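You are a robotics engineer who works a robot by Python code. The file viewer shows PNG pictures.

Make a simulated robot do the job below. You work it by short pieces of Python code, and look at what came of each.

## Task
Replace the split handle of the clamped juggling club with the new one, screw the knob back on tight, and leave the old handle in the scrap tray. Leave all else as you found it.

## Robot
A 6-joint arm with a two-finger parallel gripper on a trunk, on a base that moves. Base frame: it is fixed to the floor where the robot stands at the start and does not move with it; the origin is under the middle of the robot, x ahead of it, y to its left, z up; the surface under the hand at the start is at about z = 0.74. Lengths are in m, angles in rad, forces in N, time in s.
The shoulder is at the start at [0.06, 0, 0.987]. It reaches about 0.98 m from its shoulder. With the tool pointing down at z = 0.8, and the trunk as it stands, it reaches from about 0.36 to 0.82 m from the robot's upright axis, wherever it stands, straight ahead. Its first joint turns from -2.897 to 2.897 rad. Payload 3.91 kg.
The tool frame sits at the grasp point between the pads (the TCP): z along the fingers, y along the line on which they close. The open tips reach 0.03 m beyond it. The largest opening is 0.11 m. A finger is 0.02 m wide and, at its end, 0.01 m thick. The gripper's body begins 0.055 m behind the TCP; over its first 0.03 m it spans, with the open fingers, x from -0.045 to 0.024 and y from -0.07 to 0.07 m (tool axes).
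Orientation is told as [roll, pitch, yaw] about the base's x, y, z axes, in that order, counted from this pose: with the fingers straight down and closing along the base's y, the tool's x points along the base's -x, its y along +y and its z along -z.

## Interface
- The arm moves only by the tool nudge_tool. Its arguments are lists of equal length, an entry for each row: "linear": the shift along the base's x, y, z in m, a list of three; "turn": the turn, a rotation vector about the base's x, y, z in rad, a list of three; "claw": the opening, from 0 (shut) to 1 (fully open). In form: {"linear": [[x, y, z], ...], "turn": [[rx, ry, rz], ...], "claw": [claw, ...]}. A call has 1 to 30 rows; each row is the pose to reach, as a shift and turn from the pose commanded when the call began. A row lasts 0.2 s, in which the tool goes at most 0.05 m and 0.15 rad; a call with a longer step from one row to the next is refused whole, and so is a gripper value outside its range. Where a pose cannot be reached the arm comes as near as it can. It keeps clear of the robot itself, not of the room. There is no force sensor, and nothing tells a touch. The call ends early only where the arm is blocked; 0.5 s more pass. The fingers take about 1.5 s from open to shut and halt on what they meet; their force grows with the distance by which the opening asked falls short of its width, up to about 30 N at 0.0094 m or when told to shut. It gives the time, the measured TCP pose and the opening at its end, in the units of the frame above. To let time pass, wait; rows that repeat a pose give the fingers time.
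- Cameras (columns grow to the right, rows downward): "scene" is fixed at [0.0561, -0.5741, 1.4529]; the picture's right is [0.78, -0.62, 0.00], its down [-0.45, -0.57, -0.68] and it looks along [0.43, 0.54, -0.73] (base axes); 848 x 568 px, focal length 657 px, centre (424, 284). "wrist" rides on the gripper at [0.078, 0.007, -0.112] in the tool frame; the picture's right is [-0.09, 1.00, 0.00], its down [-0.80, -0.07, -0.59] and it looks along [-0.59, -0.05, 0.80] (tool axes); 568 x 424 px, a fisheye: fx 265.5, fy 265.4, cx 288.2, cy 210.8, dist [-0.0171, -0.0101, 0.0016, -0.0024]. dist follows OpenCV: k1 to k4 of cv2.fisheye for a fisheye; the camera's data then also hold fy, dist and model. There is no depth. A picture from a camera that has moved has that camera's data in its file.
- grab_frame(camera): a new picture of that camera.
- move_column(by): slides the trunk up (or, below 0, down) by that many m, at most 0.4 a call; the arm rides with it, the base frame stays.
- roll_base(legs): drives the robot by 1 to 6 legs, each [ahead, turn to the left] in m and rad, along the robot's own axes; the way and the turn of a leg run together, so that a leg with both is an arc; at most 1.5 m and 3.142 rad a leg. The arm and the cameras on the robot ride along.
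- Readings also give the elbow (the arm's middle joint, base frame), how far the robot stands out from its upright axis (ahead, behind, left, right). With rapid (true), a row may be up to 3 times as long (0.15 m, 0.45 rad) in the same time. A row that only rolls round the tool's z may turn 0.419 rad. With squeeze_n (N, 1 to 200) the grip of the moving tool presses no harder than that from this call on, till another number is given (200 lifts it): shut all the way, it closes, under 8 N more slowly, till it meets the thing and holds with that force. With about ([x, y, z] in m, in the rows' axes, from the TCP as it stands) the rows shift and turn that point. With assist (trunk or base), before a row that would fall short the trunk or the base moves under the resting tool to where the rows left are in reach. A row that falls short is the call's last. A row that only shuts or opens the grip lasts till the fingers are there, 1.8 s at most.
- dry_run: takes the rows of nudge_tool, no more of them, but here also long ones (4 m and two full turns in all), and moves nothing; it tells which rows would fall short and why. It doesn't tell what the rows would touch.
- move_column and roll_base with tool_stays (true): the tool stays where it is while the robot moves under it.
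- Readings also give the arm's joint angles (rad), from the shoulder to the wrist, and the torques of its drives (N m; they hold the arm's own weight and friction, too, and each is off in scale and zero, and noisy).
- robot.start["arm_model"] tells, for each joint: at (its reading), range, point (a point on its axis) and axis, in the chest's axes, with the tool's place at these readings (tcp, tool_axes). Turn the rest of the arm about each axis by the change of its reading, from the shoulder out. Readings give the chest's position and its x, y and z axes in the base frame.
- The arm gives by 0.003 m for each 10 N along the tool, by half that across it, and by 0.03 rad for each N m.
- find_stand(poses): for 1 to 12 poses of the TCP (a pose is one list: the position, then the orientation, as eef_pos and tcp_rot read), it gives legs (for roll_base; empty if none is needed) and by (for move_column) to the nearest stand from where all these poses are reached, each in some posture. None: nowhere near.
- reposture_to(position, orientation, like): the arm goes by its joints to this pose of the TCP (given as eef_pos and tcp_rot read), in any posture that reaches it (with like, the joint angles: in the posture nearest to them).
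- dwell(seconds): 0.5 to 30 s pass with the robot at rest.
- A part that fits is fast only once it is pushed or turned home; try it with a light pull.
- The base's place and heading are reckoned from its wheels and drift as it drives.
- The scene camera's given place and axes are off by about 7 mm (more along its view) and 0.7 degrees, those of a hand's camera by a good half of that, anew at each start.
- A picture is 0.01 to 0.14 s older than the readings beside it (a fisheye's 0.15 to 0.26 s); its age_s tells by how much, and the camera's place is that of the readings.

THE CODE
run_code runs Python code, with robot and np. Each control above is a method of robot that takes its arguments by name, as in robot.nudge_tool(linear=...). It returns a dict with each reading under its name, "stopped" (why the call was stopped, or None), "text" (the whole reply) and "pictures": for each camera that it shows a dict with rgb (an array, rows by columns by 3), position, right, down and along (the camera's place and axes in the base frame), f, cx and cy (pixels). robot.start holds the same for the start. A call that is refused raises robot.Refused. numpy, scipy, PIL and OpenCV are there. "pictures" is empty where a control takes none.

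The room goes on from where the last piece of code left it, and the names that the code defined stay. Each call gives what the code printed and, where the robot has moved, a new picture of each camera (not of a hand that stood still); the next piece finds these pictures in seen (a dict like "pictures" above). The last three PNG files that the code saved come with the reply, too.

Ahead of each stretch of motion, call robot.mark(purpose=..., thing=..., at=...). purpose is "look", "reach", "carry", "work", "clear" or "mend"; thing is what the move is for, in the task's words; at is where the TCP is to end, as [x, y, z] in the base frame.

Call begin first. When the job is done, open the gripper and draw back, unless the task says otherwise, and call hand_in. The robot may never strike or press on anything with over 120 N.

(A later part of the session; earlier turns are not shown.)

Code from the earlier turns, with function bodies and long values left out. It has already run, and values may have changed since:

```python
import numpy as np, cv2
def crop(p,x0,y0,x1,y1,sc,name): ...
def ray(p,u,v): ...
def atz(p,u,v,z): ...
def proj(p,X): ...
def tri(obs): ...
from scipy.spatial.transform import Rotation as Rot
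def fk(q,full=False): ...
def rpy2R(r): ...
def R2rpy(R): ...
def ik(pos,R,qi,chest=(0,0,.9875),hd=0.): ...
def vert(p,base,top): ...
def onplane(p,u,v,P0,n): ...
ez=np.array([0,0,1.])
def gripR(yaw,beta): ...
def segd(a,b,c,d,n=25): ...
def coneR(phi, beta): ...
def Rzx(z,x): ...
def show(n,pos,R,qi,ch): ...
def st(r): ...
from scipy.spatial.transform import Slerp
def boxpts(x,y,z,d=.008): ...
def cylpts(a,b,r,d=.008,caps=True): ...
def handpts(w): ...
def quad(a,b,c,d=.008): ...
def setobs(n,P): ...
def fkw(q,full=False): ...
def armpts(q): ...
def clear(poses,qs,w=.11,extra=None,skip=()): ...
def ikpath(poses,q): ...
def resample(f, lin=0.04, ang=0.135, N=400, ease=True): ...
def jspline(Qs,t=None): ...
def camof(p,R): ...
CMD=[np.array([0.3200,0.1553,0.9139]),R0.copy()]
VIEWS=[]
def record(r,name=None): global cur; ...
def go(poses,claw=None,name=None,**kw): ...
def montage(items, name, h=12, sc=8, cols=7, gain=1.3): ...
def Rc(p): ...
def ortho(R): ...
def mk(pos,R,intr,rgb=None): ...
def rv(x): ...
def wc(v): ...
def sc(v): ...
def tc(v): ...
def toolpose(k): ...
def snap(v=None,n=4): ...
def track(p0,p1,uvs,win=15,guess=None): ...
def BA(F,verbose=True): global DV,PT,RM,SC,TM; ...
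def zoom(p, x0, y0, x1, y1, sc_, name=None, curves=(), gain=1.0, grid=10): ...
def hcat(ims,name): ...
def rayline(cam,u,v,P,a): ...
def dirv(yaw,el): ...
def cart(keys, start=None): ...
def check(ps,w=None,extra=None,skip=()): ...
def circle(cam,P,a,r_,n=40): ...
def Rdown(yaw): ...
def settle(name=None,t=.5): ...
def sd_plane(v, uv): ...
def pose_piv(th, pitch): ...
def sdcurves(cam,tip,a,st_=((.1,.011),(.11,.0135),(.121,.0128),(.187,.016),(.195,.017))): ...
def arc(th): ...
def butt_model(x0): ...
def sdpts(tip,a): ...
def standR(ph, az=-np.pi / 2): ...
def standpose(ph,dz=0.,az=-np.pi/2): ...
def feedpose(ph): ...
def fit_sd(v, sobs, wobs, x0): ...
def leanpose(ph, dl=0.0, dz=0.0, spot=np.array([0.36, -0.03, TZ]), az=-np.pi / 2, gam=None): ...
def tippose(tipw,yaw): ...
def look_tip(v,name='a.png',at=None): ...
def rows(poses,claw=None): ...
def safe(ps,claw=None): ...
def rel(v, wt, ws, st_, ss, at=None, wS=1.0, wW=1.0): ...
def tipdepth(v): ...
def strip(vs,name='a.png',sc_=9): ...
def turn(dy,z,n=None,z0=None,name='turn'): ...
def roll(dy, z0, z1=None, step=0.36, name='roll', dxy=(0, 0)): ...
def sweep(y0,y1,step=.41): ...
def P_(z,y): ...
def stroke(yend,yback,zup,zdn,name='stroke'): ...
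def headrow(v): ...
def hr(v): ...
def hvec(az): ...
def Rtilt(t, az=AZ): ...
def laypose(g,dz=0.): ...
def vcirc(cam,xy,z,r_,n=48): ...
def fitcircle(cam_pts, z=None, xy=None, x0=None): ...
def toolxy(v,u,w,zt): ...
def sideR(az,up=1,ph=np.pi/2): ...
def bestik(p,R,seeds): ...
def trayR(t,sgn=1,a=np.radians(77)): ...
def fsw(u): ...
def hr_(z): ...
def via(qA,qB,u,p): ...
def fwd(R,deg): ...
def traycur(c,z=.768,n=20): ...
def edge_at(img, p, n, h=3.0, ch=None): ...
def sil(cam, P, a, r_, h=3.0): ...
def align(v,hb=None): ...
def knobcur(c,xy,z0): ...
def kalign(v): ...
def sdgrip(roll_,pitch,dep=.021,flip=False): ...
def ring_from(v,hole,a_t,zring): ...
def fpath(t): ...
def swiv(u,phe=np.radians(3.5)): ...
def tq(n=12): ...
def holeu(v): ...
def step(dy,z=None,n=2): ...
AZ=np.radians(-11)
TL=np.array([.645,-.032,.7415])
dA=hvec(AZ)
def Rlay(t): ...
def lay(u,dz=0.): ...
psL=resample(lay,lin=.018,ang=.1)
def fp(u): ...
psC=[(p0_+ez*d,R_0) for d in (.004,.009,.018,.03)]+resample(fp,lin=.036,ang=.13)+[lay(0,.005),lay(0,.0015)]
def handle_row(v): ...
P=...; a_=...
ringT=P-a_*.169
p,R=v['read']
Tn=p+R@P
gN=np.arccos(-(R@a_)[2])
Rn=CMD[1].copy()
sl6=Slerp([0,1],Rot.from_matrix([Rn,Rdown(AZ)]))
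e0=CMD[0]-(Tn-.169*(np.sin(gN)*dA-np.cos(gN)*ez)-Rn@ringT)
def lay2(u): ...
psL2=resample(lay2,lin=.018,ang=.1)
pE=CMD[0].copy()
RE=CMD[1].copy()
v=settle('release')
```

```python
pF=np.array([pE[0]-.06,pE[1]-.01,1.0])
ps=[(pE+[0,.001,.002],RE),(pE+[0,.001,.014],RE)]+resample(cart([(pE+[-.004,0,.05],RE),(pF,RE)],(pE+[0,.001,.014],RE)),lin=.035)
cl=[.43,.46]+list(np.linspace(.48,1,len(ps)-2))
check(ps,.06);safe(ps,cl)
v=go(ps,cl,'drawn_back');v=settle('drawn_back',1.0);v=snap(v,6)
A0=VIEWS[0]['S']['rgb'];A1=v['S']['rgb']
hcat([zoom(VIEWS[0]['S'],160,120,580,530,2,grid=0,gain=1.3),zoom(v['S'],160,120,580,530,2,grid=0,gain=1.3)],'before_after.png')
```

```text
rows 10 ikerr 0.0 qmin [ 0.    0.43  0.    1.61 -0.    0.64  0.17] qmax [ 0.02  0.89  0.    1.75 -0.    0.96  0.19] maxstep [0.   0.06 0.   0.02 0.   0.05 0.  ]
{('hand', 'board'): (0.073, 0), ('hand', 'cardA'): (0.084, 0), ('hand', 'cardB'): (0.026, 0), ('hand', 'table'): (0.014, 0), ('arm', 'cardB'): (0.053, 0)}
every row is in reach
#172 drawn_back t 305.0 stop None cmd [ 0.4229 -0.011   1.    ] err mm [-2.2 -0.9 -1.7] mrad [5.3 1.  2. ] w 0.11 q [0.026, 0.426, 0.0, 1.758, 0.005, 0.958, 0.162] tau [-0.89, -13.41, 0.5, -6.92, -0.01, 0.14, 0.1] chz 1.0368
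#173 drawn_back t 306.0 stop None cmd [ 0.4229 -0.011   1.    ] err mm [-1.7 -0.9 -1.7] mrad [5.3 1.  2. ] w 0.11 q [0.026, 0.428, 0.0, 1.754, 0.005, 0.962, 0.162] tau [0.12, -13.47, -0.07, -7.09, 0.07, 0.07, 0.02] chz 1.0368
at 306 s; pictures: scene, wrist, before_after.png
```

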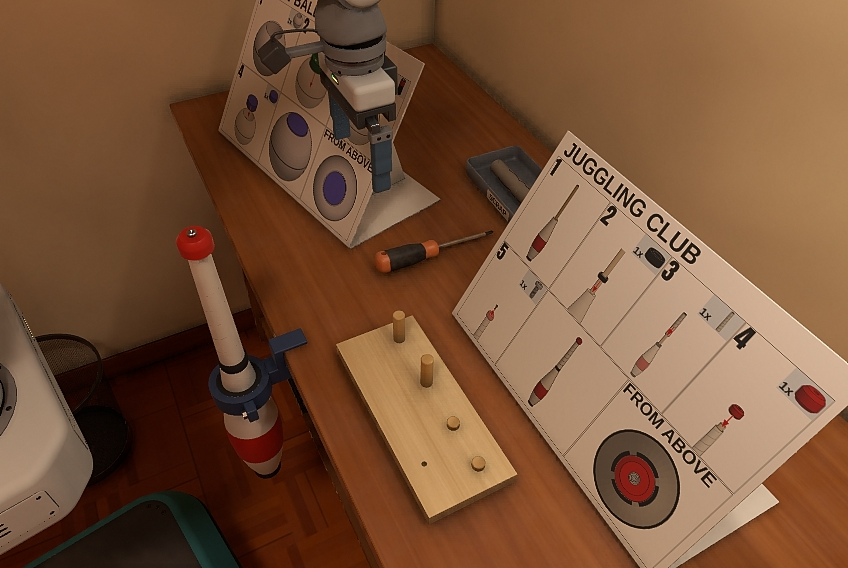

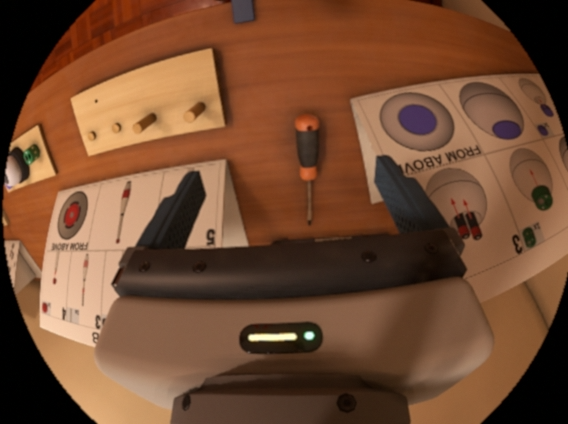

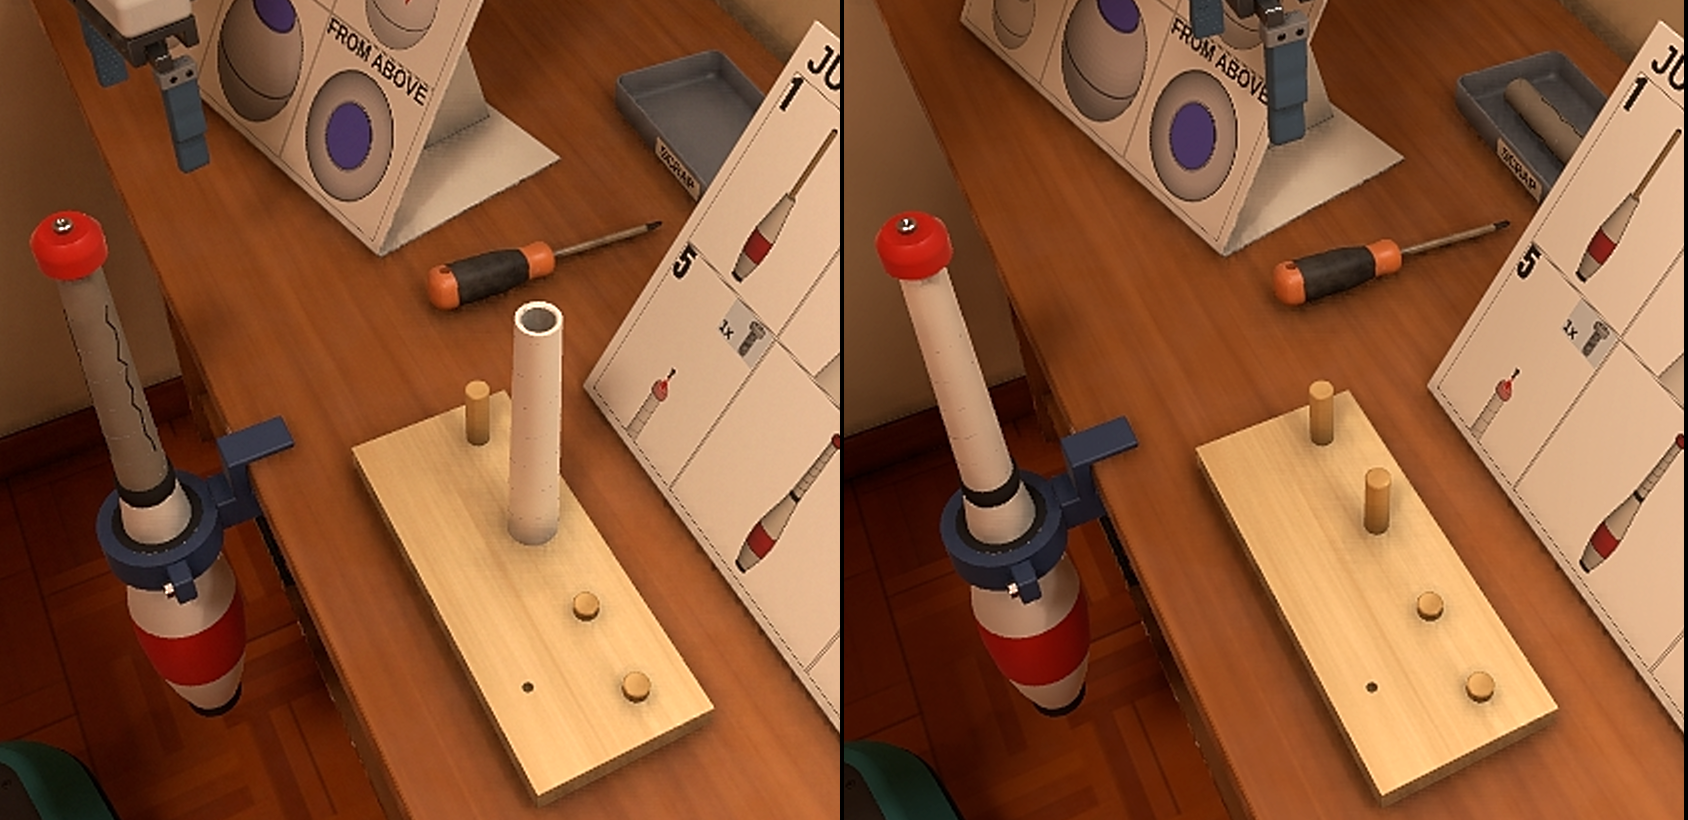

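Request:
hand_in()

```text
Handed in.
```

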